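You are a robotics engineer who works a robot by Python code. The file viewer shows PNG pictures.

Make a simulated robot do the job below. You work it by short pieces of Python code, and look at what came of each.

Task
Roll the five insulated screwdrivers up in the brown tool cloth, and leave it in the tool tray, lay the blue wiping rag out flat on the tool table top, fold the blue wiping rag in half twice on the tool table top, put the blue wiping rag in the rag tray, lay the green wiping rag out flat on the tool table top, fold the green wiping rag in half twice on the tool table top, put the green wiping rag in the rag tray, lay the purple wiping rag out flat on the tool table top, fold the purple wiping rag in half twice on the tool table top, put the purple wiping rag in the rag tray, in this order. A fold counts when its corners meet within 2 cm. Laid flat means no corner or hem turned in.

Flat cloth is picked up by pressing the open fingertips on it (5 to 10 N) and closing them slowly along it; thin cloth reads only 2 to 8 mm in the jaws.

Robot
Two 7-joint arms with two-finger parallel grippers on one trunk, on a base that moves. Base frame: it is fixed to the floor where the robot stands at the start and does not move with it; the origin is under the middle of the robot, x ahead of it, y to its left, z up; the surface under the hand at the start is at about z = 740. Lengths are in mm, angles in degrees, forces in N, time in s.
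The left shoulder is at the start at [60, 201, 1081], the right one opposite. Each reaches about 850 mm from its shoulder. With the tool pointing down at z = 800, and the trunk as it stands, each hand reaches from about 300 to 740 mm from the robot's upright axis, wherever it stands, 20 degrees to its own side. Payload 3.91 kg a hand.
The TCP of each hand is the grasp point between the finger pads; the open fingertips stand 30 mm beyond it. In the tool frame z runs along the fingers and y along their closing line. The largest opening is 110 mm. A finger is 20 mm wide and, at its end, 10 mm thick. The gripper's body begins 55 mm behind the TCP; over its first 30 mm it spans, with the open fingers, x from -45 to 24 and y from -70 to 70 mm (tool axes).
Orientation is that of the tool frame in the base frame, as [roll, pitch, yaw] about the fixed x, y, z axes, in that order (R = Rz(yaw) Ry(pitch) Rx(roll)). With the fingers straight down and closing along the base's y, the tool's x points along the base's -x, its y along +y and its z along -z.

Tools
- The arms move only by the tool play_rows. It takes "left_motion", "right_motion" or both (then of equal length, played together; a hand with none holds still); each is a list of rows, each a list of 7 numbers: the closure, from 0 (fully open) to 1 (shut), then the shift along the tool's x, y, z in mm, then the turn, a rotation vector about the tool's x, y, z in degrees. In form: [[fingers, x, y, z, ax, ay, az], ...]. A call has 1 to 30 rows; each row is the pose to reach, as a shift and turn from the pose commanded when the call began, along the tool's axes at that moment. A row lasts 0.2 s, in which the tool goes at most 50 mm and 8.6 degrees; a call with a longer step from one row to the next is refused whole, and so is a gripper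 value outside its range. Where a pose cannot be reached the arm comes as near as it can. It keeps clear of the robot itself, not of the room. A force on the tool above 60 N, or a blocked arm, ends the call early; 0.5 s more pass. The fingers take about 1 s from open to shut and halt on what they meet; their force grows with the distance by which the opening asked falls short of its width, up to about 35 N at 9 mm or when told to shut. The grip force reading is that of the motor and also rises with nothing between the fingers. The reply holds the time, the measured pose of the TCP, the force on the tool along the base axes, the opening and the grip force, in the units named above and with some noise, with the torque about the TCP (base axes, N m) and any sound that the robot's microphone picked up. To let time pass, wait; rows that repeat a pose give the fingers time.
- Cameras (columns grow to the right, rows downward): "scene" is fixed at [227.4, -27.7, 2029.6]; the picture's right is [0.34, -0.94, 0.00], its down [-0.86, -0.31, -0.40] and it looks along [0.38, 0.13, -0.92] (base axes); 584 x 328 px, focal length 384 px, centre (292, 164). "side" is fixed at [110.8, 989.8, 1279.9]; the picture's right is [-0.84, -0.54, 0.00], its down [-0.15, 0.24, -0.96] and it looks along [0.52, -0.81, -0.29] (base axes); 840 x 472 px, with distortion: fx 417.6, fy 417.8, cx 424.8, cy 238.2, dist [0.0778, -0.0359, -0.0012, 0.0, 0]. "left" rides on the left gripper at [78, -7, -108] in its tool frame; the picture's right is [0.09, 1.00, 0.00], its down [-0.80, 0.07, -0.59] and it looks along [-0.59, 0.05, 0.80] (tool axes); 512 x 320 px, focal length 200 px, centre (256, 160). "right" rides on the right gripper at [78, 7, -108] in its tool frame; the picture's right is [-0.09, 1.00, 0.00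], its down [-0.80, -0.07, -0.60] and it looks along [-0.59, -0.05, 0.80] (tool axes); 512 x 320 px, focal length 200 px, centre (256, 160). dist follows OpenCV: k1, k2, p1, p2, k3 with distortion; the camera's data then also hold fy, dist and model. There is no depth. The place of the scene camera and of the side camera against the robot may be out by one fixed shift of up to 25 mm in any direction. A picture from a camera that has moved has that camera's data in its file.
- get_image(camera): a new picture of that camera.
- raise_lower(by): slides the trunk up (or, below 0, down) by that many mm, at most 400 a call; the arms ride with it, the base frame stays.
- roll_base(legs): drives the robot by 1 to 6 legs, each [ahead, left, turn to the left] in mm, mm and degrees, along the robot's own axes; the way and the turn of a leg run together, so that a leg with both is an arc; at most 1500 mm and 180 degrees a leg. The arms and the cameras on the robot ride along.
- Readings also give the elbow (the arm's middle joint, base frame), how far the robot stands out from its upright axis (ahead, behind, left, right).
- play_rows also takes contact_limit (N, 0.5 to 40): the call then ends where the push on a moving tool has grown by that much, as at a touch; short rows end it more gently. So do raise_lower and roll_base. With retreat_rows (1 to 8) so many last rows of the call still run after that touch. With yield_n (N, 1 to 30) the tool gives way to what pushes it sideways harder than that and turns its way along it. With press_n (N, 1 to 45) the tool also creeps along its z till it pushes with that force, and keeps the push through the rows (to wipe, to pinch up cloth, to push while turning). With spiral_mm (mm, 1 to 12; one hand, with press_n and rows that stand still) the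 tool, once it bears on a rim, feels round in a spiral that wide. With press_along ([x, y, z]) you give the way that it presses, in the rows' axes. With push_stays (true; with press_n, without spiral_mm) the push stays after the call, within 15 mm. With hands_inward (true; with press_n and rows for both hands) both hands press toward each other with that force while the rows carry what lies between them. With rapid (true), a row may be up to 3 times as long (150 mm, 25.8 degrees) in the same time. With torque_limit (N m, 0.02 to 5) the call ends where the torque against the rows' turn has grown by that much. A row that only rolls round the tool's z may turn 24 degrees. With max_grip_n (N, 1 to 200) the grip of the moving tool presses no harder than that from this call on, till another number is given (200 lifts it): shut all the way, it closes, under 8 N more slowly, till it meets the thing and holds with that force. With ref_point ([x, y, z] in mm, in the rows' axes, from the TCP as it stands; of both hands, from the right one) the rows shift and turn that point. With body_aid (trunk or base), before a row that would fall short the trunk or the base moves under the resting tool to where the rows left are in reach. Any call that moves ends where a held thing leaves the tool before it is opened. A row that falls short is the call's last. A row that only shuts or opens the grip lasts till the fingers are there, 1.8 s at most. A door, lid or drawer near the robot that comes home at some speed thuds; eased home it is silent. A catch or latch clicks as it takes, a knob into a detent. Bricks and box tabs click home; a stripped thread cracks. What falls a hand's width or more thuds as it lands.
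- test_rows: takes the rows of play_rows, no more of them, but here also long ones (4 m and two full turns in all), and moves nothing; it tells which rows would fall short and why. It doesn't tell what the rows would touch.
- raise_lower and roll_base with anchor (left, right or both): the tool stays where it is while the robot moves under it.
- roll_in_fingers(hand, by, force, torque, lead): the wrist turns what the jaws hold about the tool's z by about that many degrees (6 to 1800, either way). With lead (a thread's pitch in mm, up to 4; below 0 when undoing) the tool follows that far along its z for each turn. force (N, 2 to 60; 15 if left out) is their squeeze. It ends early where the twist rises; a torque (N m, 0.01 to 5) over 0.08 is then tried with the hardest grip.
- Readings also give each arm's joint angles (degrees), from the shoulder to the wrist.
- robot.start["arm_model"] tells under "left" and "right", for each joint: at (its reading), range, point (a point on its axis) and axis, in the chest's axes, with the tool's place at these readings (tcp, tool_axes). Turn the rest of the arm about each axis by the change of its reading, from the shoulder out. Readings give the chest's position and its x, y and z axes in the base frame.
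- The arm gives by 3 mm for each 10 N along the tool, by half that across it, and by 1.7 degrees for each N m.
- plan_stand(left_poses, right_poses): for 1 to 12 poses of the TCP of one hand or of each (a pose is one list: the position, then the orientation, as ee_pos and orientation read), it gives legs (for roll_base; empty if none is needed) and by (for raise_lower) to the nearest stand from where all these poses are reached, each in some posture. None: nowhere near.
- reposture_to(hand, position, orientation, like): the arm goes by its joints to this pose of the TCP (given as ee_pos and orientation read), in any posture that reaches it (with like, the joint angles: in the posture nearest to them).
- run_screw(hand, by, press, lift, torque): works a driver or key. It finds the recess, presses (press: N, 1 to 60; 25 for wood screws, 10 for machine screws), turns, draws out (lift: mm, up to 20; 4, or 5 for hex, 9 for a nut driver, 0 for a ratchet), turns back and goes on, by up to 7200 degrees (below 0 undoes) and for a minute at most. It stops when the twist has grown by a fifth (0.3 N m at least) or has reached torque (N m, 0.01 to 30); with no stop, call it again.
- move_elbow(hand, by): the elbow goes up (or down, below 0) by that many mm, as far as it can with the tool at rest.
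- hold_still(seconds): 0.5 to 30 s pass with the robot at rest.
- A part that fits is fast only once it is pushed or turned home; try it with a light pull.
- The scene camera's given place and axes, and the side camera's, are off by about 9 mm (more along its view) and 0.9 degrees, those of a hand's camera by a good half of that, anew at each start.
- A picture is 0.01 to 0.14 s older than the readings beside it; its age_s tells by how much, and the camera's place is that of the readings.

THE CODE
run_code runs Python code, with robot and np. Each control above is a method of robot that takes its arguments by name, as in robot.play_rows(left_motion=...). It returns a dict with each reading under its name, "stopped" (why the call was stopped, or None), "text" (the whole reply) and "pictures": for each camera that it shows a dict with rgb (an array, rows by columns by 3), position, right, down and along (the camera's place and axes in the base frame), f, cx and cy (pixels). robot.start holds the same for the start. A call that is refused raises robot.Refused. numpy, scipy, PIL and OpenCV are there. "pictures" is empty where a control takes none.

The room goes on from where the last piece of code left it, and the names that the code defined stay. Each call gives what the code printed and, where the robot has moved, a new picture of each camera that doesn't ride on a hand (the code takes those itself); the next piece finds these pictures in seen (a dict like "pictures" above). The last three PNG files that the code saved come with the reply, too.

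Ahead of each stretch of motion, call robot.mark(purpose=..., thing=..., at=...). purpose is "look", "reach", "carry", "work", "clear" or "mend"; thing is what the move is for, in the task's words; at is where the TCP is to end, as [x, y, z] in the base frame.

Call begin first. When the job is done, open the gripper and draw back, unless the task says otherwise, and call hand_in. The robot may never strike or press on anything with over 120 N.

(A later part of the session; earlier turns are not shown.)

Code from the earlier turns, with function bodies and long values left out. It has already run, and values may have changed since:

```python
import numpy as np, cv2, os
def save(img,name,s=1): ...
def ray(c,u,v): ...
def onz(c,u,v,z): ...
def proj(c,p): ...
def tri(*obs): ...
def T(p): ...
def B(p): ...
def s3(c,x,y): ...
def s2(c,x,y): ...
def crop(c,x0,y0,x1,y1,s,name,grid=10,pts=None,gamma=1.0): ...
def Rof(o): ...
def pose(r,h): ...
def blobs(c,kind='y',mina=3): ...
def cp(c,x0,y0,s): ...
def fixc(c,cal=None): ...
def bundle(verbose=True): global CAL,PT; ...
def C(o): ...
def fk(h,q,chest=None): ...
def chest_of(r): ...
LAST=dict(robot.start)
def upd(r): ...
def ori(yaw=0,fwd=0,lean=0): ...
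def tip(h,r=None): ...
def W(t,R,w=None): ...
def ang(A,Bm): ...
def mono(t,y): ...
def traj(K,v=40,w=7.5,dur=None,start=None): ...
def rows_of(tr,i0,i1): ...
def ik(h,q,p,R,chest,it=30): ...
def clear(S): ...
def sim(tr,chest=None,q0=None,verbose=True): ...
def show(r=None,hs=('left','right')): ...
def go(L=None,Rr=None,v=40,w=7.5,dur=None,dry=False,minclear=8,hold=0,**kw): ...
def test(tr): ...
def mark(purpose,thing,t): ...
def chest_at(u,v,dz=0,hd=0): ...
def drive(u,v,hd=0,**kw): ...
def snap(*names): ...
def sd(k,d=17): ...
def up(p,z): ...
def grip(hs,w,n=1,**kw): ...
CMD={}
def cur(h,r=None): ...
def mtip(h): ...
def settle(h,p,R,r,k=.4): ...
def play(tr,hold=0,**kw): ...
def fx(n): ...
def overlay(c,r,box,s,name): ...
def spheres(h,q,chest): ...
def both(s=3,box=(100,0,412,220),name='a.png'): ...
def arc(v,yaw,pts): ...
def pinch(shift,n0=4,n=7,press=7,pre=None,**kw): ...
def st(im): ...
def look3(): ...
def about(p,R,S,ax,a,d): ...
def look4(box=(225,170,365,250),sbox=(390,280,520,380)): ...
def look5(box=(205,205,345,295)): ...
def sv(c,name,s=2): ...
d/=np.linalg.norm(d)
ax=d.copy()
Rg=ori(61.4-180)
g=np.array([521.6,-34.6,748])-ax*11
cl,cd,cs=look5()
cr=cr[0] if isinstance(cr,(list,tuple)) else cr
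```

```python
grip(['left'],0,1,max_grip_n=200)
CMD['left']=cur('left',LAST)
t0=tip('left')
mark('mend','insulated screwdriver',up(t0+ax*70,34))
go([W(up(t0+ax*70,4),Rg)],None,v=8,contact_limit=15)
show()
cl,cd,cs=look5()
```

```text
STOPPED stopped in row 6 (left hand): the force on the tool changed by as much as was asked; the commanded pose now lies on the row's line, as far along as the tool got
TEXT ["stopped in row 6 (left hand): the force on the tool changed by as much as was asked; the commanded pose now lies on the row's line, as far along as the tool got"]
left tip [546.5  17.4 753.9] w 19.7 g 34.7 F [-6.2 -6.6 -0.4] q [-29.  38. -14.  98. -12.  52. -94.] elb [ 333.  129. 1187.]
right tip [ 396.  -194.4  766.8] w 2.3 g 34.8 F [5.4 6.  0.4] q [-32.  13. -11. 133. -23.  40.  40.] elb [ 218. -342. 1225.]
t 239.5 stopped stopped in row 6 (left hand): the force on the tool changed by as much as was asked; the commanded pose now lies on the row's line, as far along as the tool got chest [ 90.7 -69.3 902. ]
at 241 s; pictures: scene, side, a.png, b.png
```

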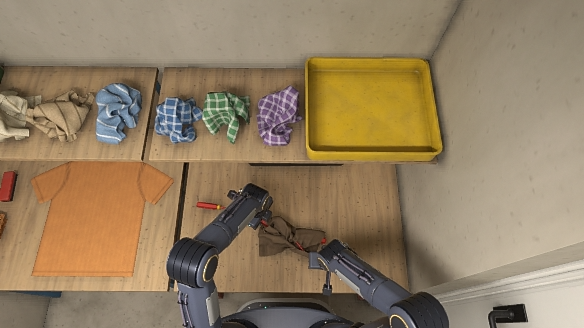

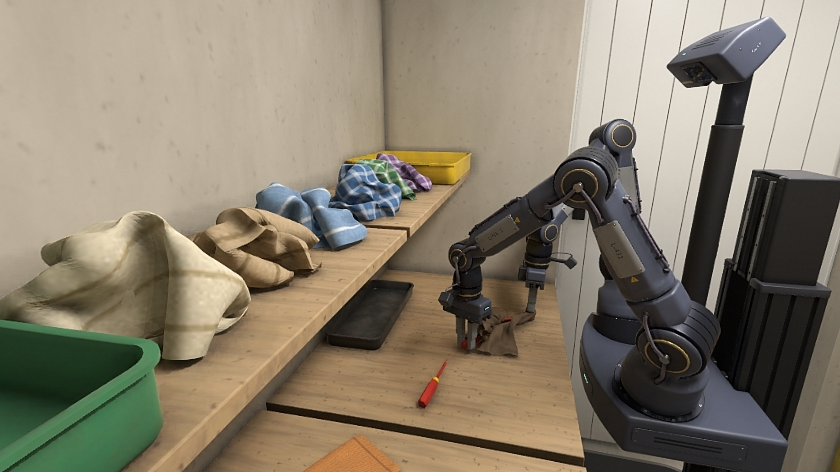

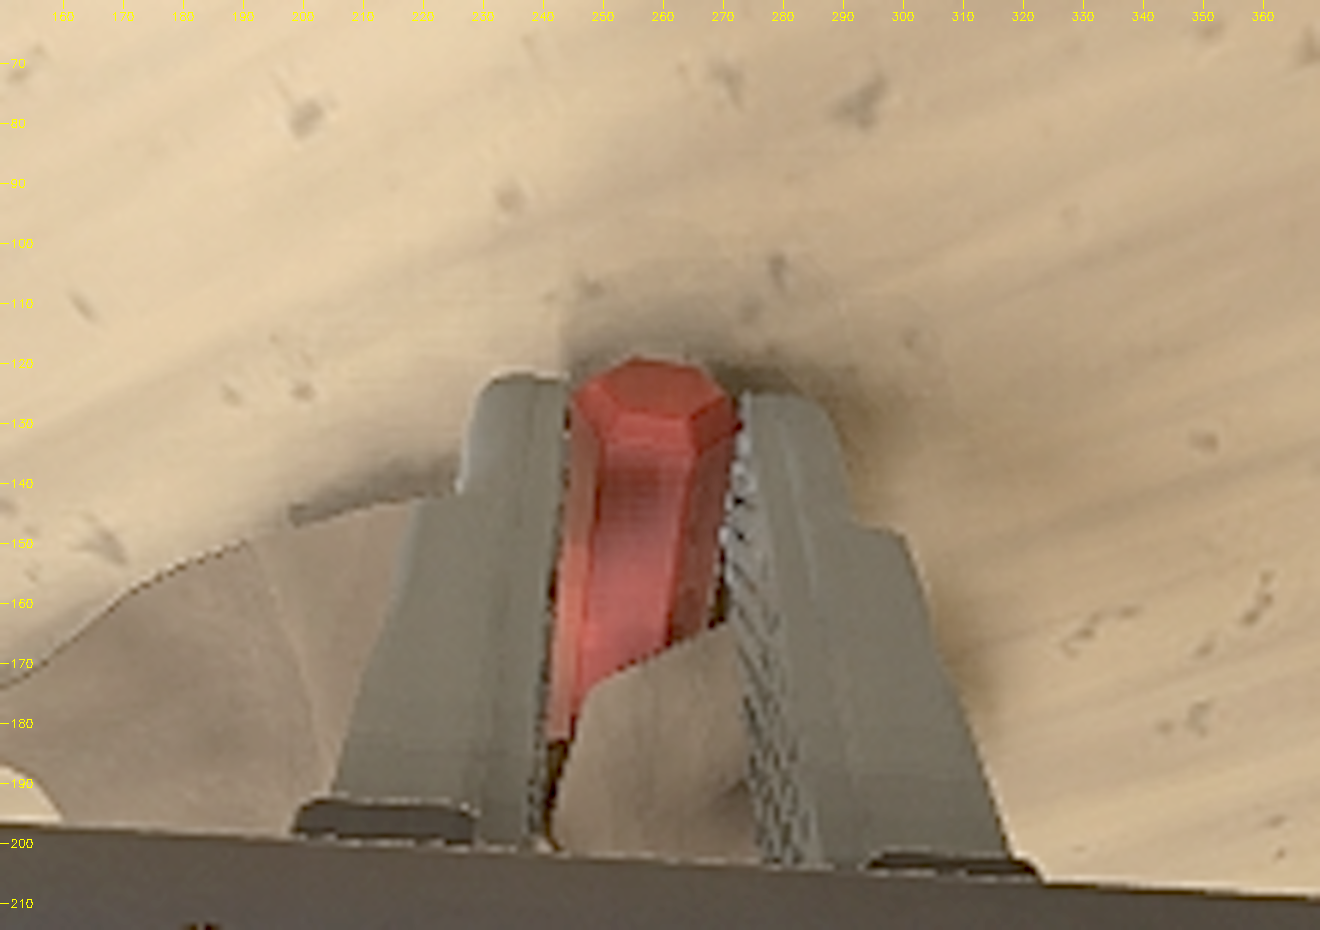

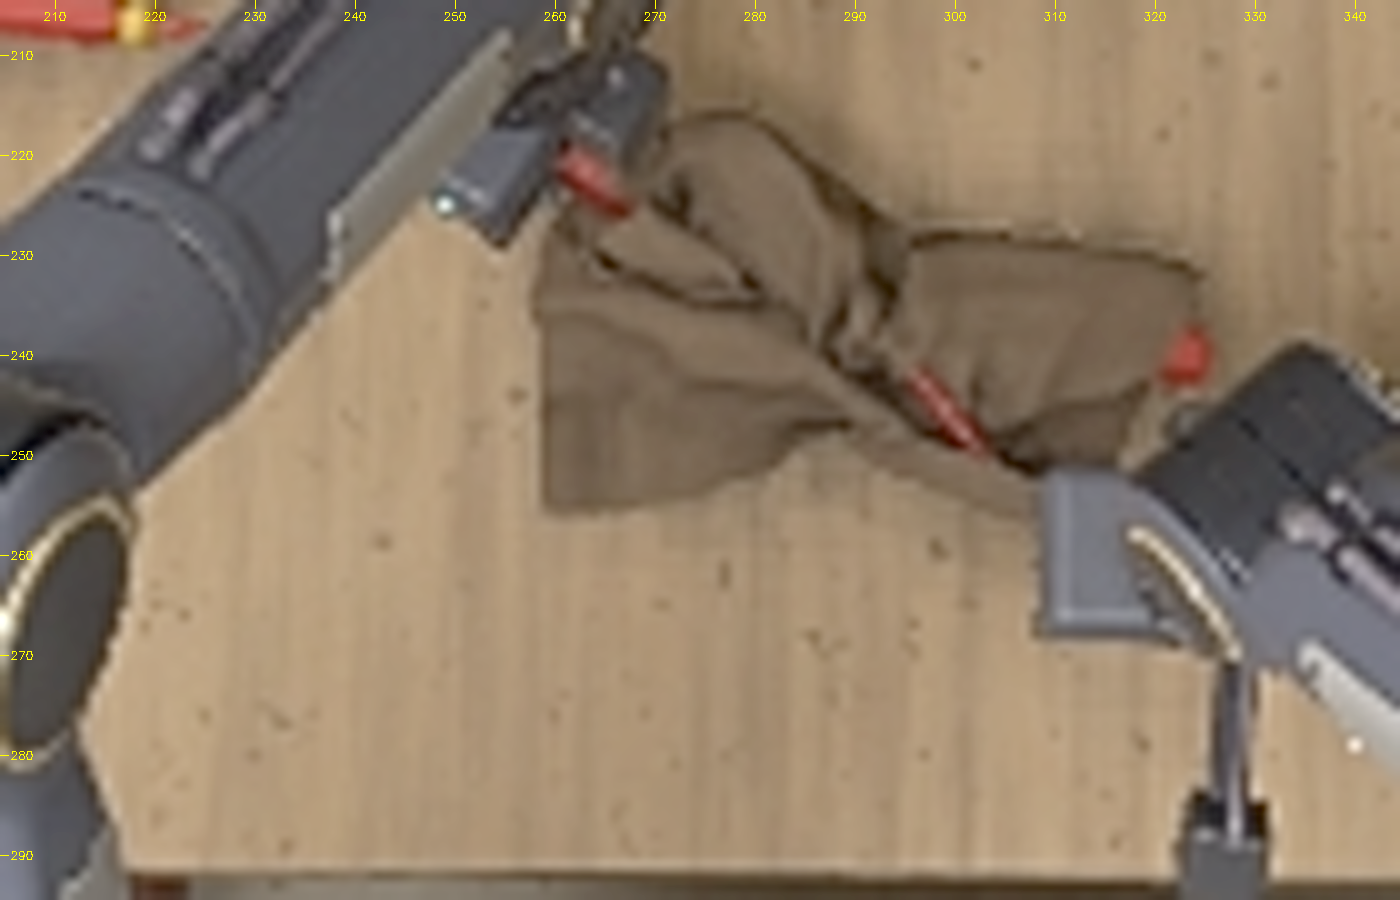

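```python
CMD['left']=cur('left',LAST)
t0=tip('left'); a2=np.array([np.cos(np.radians(56)),np.sin(np.radians(56)),0])
mark('mend','insulated screwdriver',up(t0+a2*45,34))
go([W(up(t0+a2*45,4),ori(57-180))],None,v=2.5,contact_limit=14)
show(); print(LAST['left_moment'])
cl,cd,cs=look5()
```

```text
STOPPED stopped in row 11 (left hand): the force on the tool changed by as much as was asked; the commanded pose now lies on the row's line, as far along as the tool got
TEXT ["stopped in row 11 (left hand): the force on the tool changed by as much as was asked; the commanded pose now lies on the row's line, as far along as the tool got"]
left tip [554.8  27.  757.1] w 19.7 g 34.6 F [-6.2 -7.1 -0.9] q [-27.  38. -13.  98. -13.  52. -96.] elb [ 334.  136. 1184.]
right tip [ 402.9 -186.7  767.1] w 2.3 g 35.2 F [6.5 6.1 0.3] q [-32.  13. -11. 133. -23.  38.  40.] elb [ 218. -342. 1225.]
t 244.8 stopped stopped in row 11 (left hand): the force on the tool changed by as much as was asked; the commanded pose now lies on the row's line, as far along as the tool got chest [ 90.7 -69.3 902. ]
[-0.22, 0.12, -0.23]
at 247 s; pictures: scene, side, a.png, b.png
```

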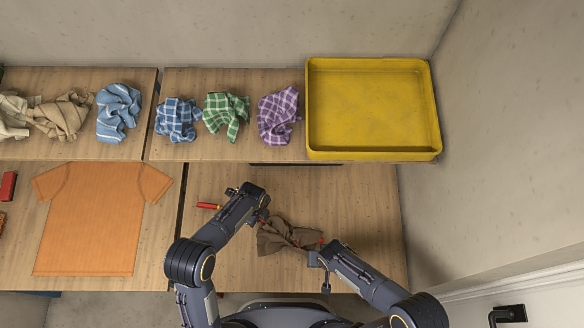

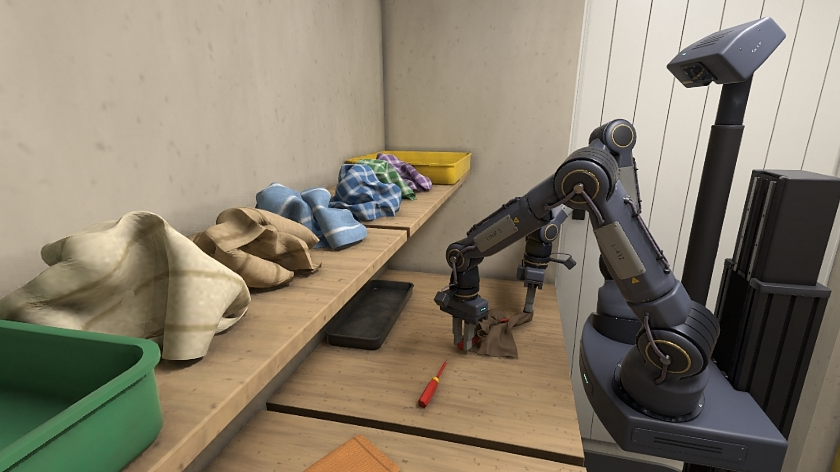

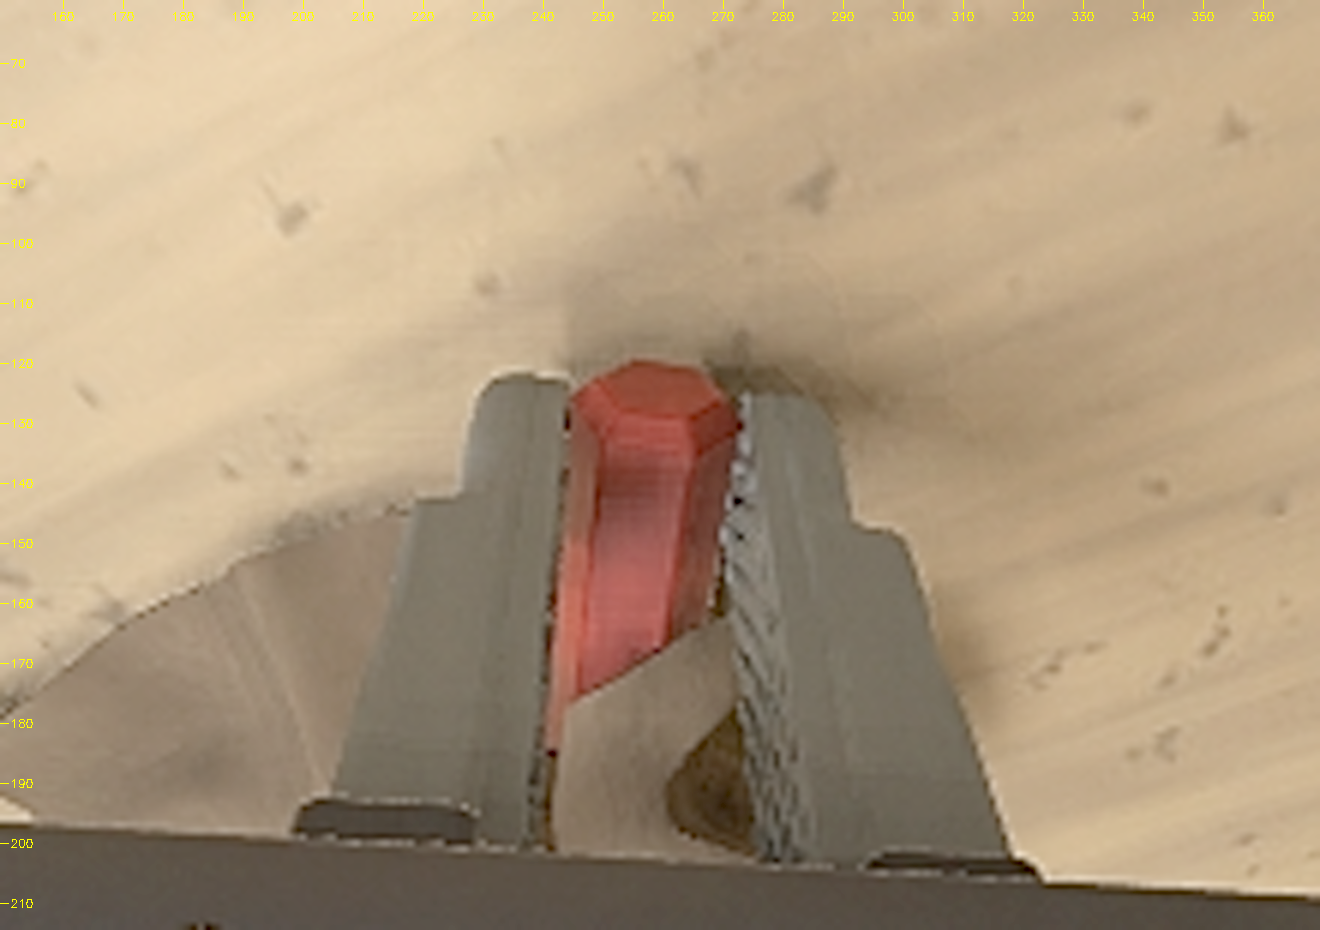

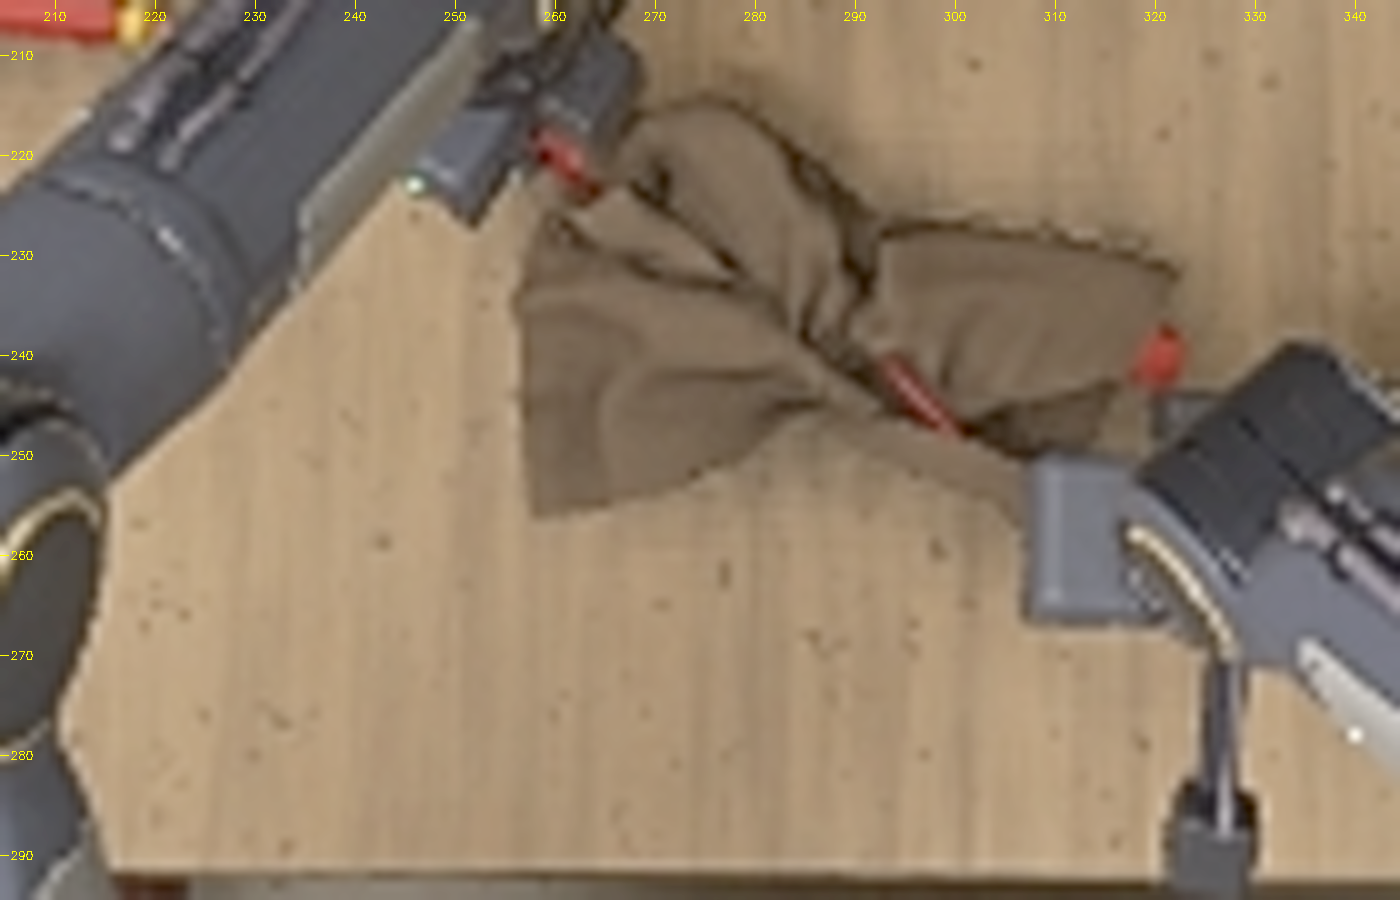

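```python
CMD['left']=cur('left',LAST); CMD['right']=cur('right',LAST)
for x,y in [(321,240.5),(318,241),(323,238),(293,228),(321,231),(297,240),(300,248),(294,241)]: print((x,y),T(onz(cs,x,y,756)).round(1))
tr_=tip('right')
Rr_=ori(80)
K=[W(tr_+np.array([7,7,-8]),ori(0)),W(tr_+np.array([7,7,-8]),ori(0),24),W([420,-190,815],ori(25),26),W([470,-190,805],Rr_,26)]
go(None,K,dur=[2,3,3,4],dry=True)
```

```text
(321, 240.5) [ 475.2 -189.1  756. ]
(318, 241) [ 473.4 -179.   756. ]
(323, 238) [ 483.7 -196.   756. ]
(293, 228) [516.8 -94.7 756. ]
(321, 231) [ 507.5 -189.7  756. ]
(297, 240) [ 476.  -108.5  756. ]
(300, 248) [ 449.4 -118.6  756. ]
(294, 241) [472.6 -98.4 756. ]
 sim right rows 18 clear (75, 'upper-wallR', 17) ikerr 0.3 q [-20.  20.   1. 114. -23.  56. -44.] elbow [ 260. -343. 1213.]
 arms (131, 'body/body', 5)
at 247 s; pictures: none, as the robot has not moved
```

```python
mark('mend','insulated screwdriver',[470,-190,835])
go(None,K,dur=[2,3,3,4])
show()
def S1(n):
    c=snap(n); return c[0] if isinstance(c,(list,tuple)) else c
cr=S1('right'); cs=S1('scene'); cd=S1('side')
crop(cr,130,40,390,210,5,'a.png',gamma=0.8)
crop(cs,225,195,365,285,10,'b.png',gamma=0.8)
crop(cd,440,280,570,370,10,'c.png',gamma=0.8)
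```

```text
left tip [558.1  28.5 757.8] w 19.9 g 34.5 F [ 0.1  0.5 -1.5] q [-28.  38. -14.  98. -14.  51. -95.] elb [ 334.  133. 1183.]
right tip [ 468.  -192.7  804.5] w 26.6 g 0.1 F [ 0.5  0.1 -0.8] q [-19.  20.   2. 114. -23.  57. -44.] elb [ 259. -342. 1213.]
t 251.8 stopped None chest [ 90.8 -69.3 902. ]
at 254 s; pictures: scene, side, a.png, b.png, c.png
```

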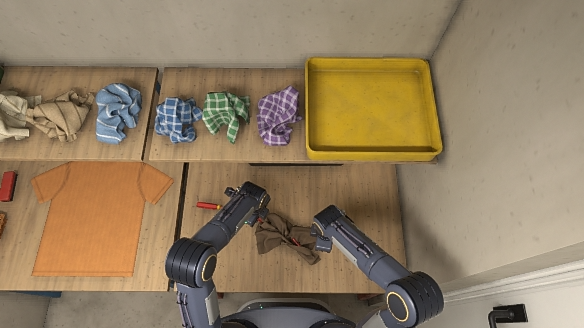

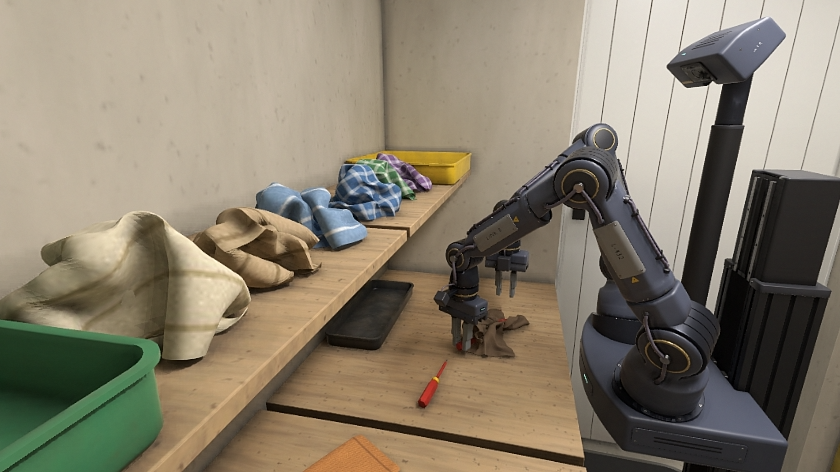

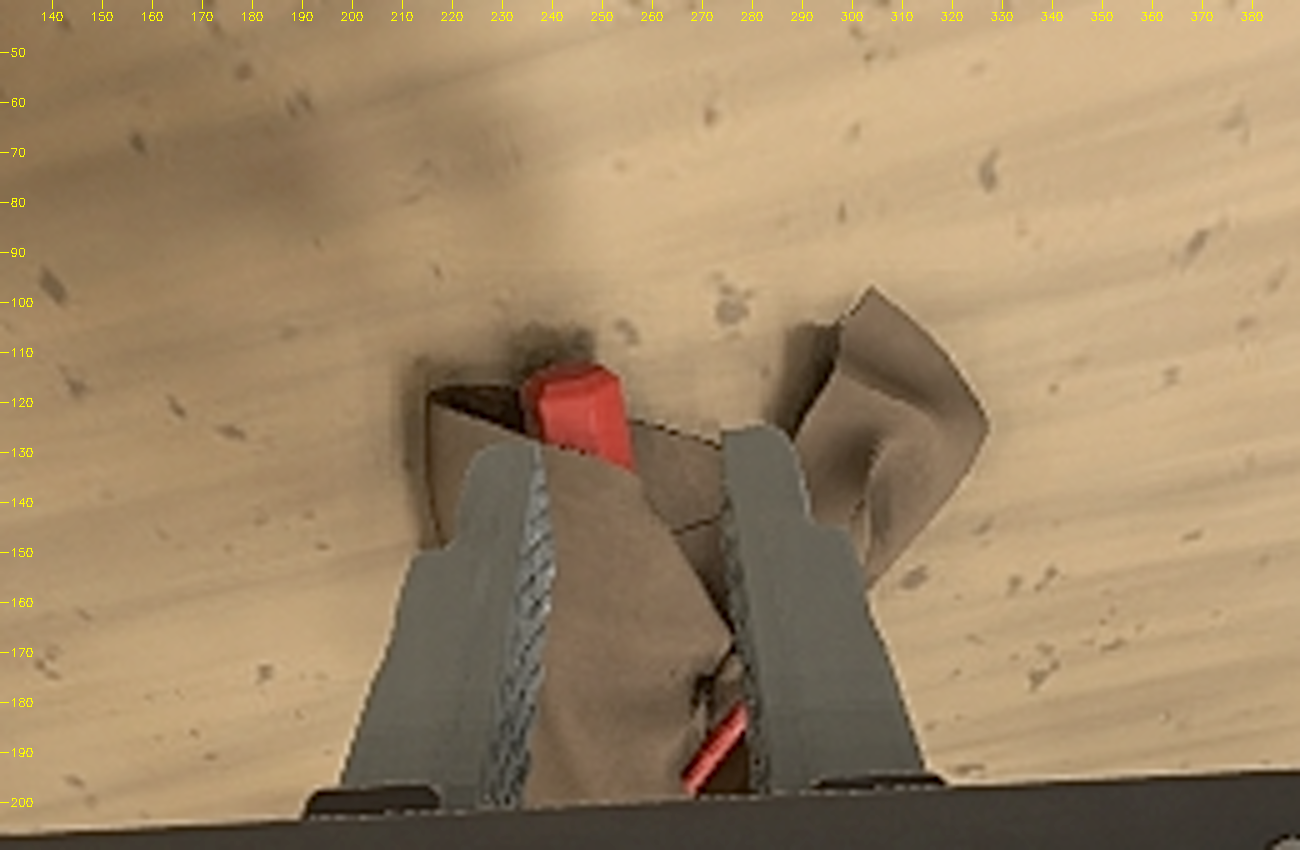

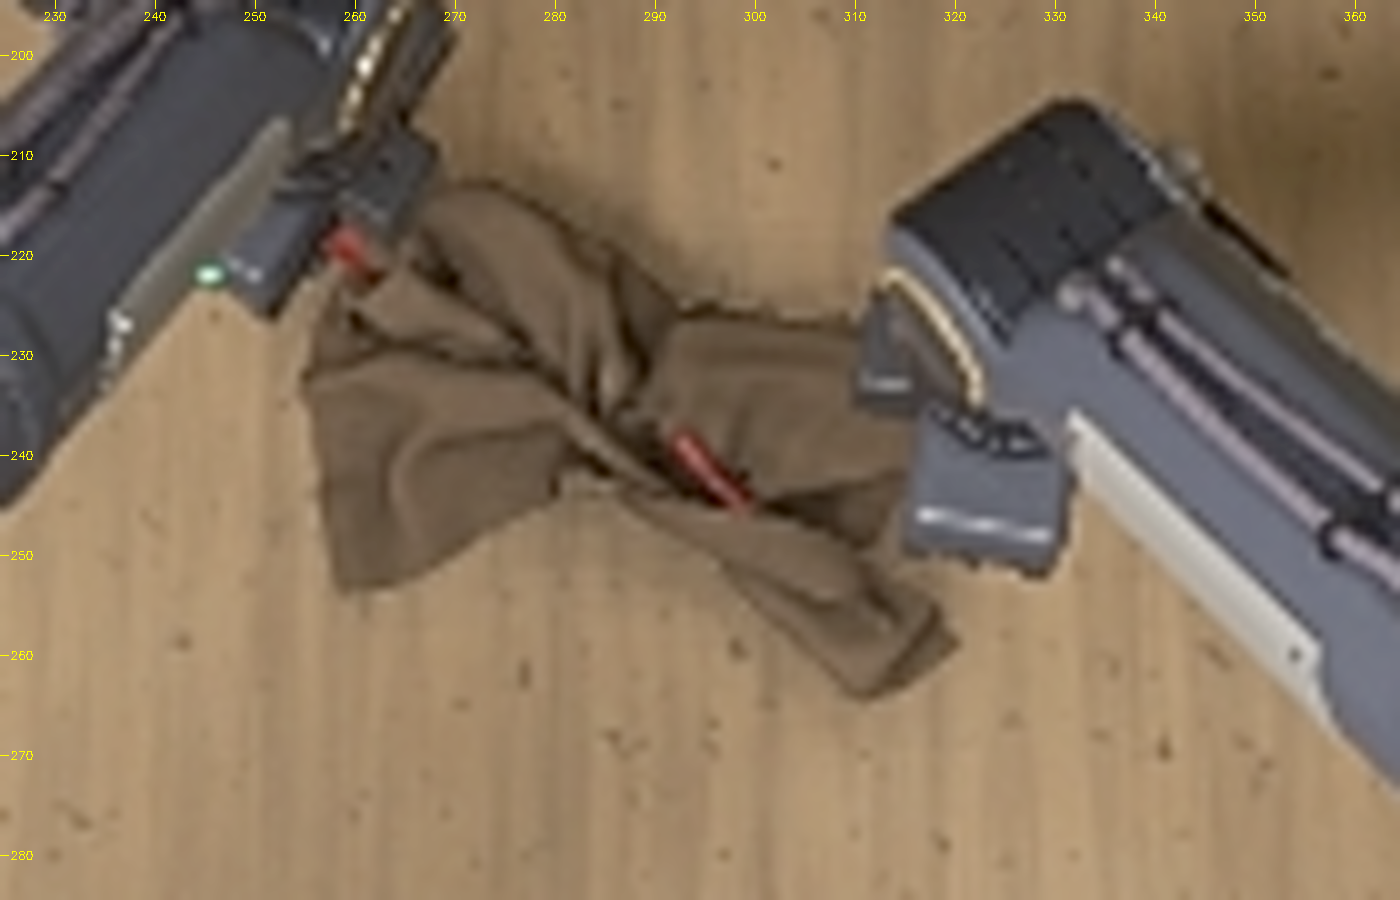

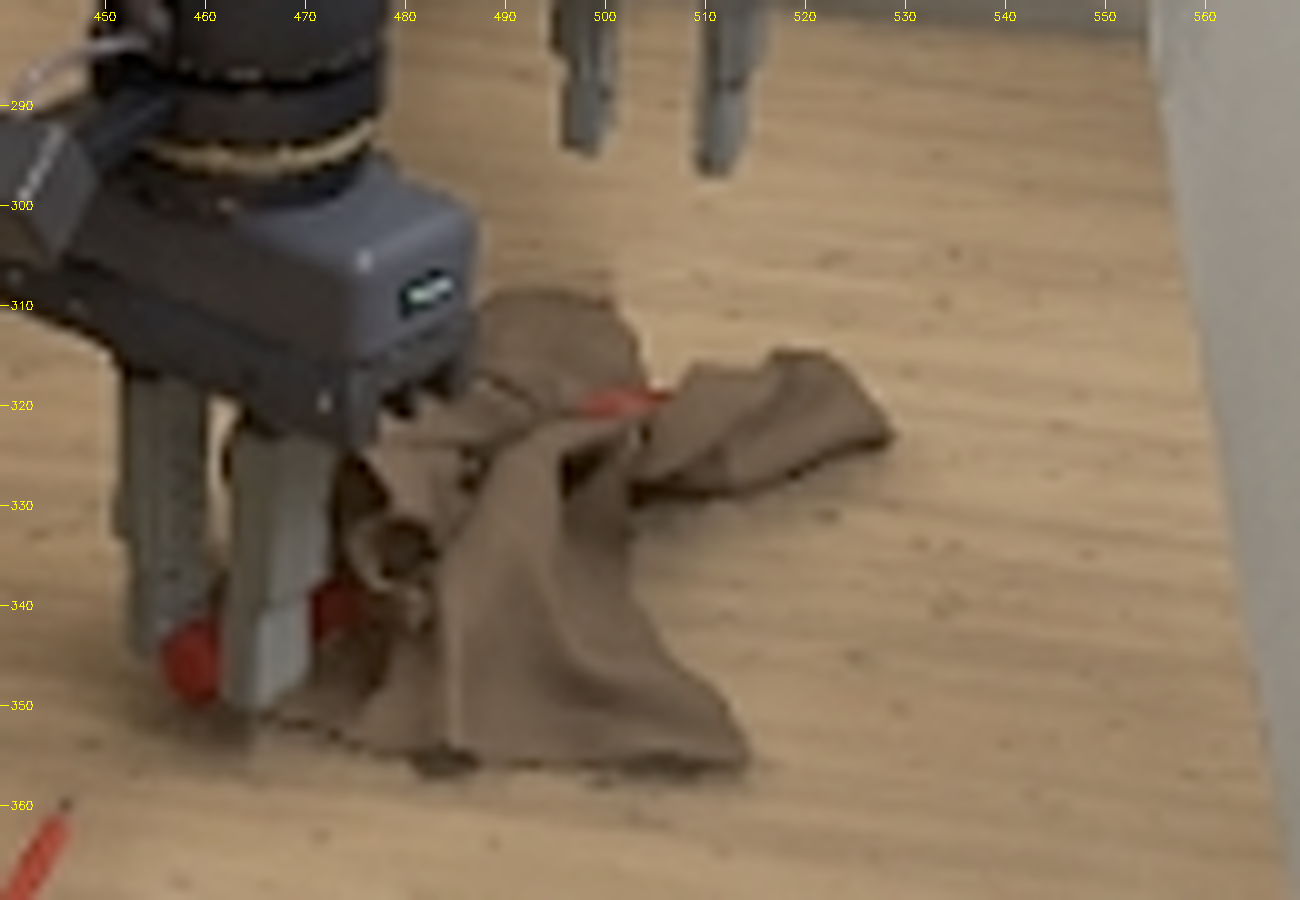

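```python
P={}
for z in (751,756):
  for nm,(x,y) in dict(butt=(244,114),hl=(235.3,117),hr=(253.5,116),hl2=(237.3,127),hr2=(256.5,133),topedge=(247,131),clothl=(216,119)).items():
    p=T(onz(cr,x,y,z)); P[nm]=p
    print(z,nm,p.round(1))
crop(cr,205,95,295,165,14,'a.png',gamma=0.7)
```

```text
751 butt [ 479.4 -193.5  751. ]
751 hl [ 488.8 -192.6  751. ]
751 hr [ 470.7 -189.   751. ]
751 hl2 [ 490.2 -181.4  751. ]
751 hr2 [ 472.5 -169.5  751. ]
751 topedge [ 481.7 -174.3  751. ]
751 clothl [ 508.5 -195.5  751. ]
756 butt [ 478.6 -195.4  756. ]
756 hl [ 487.8 -194.6  756. ]
756 hr [ 470.1 -191.   756. ]
756 hl2 [ 489.2 -183.7  756. ]
756 hr2 [ 471.9 -172.1  756. ]
756 topedge [ 480.9 -176.8  756. ]
756 clothl [ 507.  -197.4  756. ]
at 254 s; pictures: a.png
```

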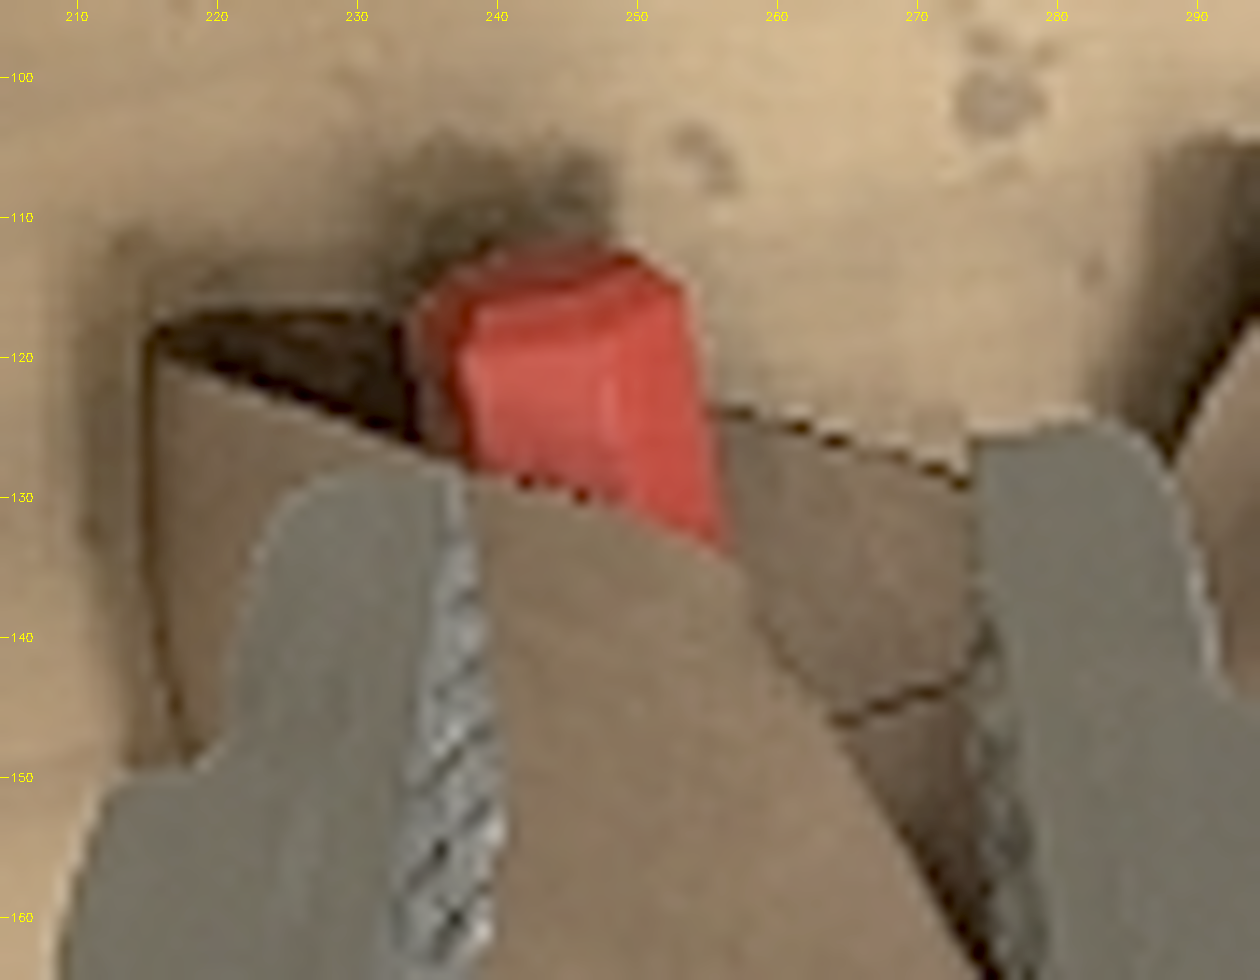

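```python
axr=np.array([-0.09,-0.996,0]); Rr_=ori(85)
b=np.array([480.2,-194,746.5])
g=b-axr*9
mark('mend','insulated screwdriver',up(g,30))
go(None,[W(up(b+axr*20,16),Rr_,27),W(b+axr*14,Rr_,27),W(g,Rr_,27)],dur=[3,2,4])
show(hs=('right',))
cr=S1('right'); crop(cr,150,60,370,210,6,'a.png',gamma=0.8)
```

```text
right tip [ 479.5 -185.8  747.1] w 26.6 g 0.0 F [ 1.  -0.1 -0.3] q [-18.  29.   0. 115. -27.  47. -46.] elb [ 304. -327. 1198.]
t 256.4 stopped None chest [ 90.8 -69.2 902. ]
at 257 s; pictures: scene, side, a.png
```

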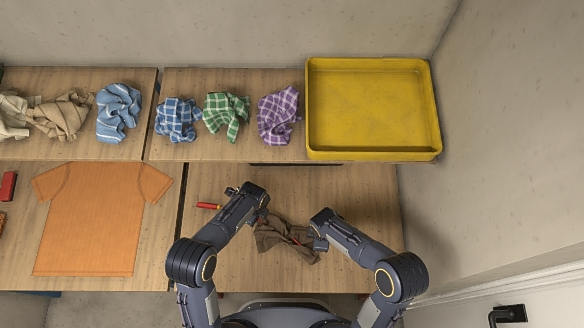

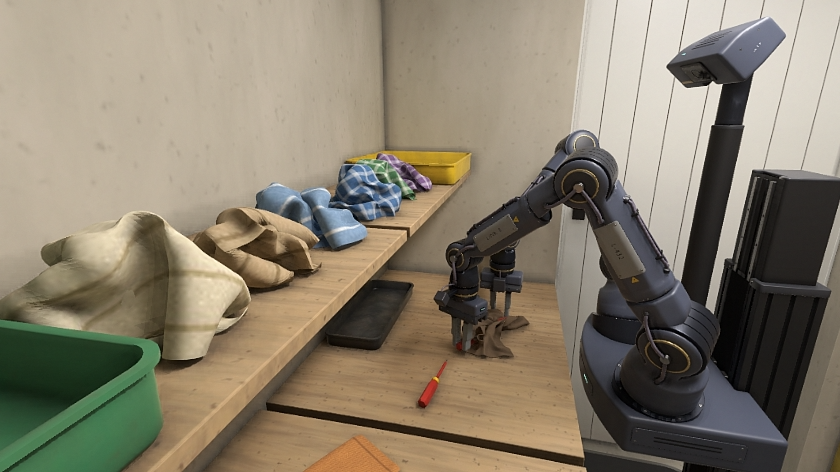

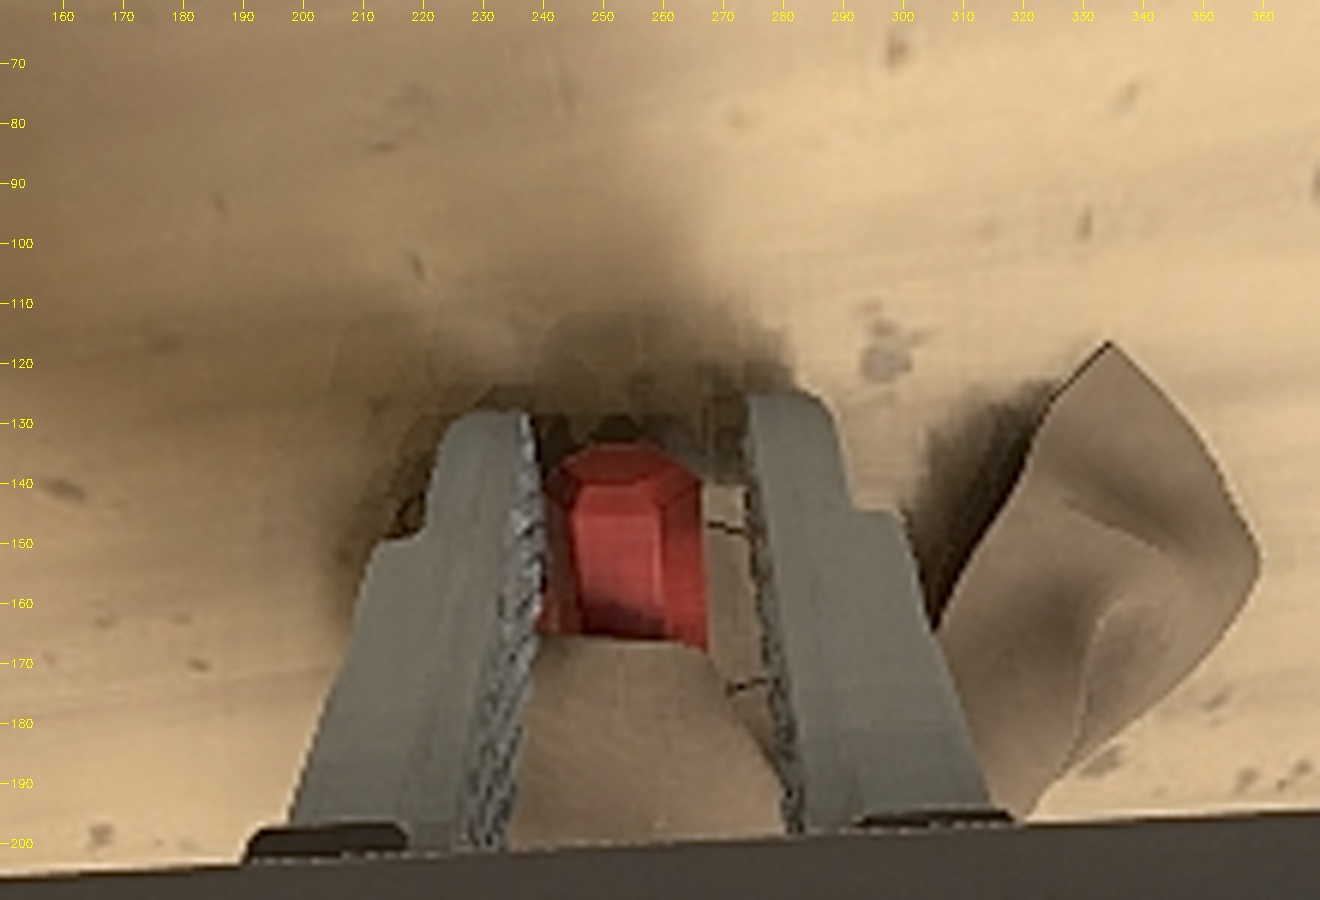

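```python
grip(['right'],0,2,max_grip_n=25)
show(hs=('right',))
g2=g+np.array([2,0,0])
mark('mend','insulated screwdriver',up(g2+axr*90,38))
go(None,[W(up(g2+axr*15,5),Rr_),W(up(g2+axr*90,8),Rr_)],v=10,contact_limit=7)
show()
cr=S1('right'); cs=S1('scene'); cd=S1('side')
crop(cr,130,40,390,210,5,'a.png',gamma=0.8)
crop(cs,225,195,365,285,10,'b.png',gamma=0.8)
crop(cd,440,280,570,370,10,'c.png',gamma=0.8)
```

```text
right tip [ 480.1 -186.6  747.4] w 20.0 g 20.1 F [1.3 0.8 0.5] q [-18.  28.   0. 115. -28.  47. -46.] elb [ 307. -326. 1198.]
t 258.6 stopped None chest [ 90.8 -69.2 902. ]
STOPPED stopped in row 6 (right hand): the force on the tool changed by as much as was asked; the commanded pose now lies on the row's line, as far along as the tool got
TEXT ["stopped in row 6 (right hand): the force on the tool changed by as much as was asked; the commanded pose now lies on the row's line, as far along as the tool got"]
left tip [556.4  25.3 756.5] w 19.9 g 34.7 F [-0.9 -2.   0.2] q [-28.  38. -14.  98. -14.  51. -95.] elb [ 331.  133. 1184.]
right tip [ 479.9 -221.2  752.4] w 19.9 g 19.8 F [ 0.4  1.9 -0.7] q [-13.  25.  -0. 116. -27.  47. -52.] elb [ 288. -345. 1200.]
t 261.4 stopped stopped in row 6 (right hand): the force on the tool changed by as much as was asked; the commanded pose now lies on the row's line, as far along as the tool got chest [ 90.8 -69.3 902. ]
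at 263 s; pictures: scene, side, a.png, b.png, c.png
```

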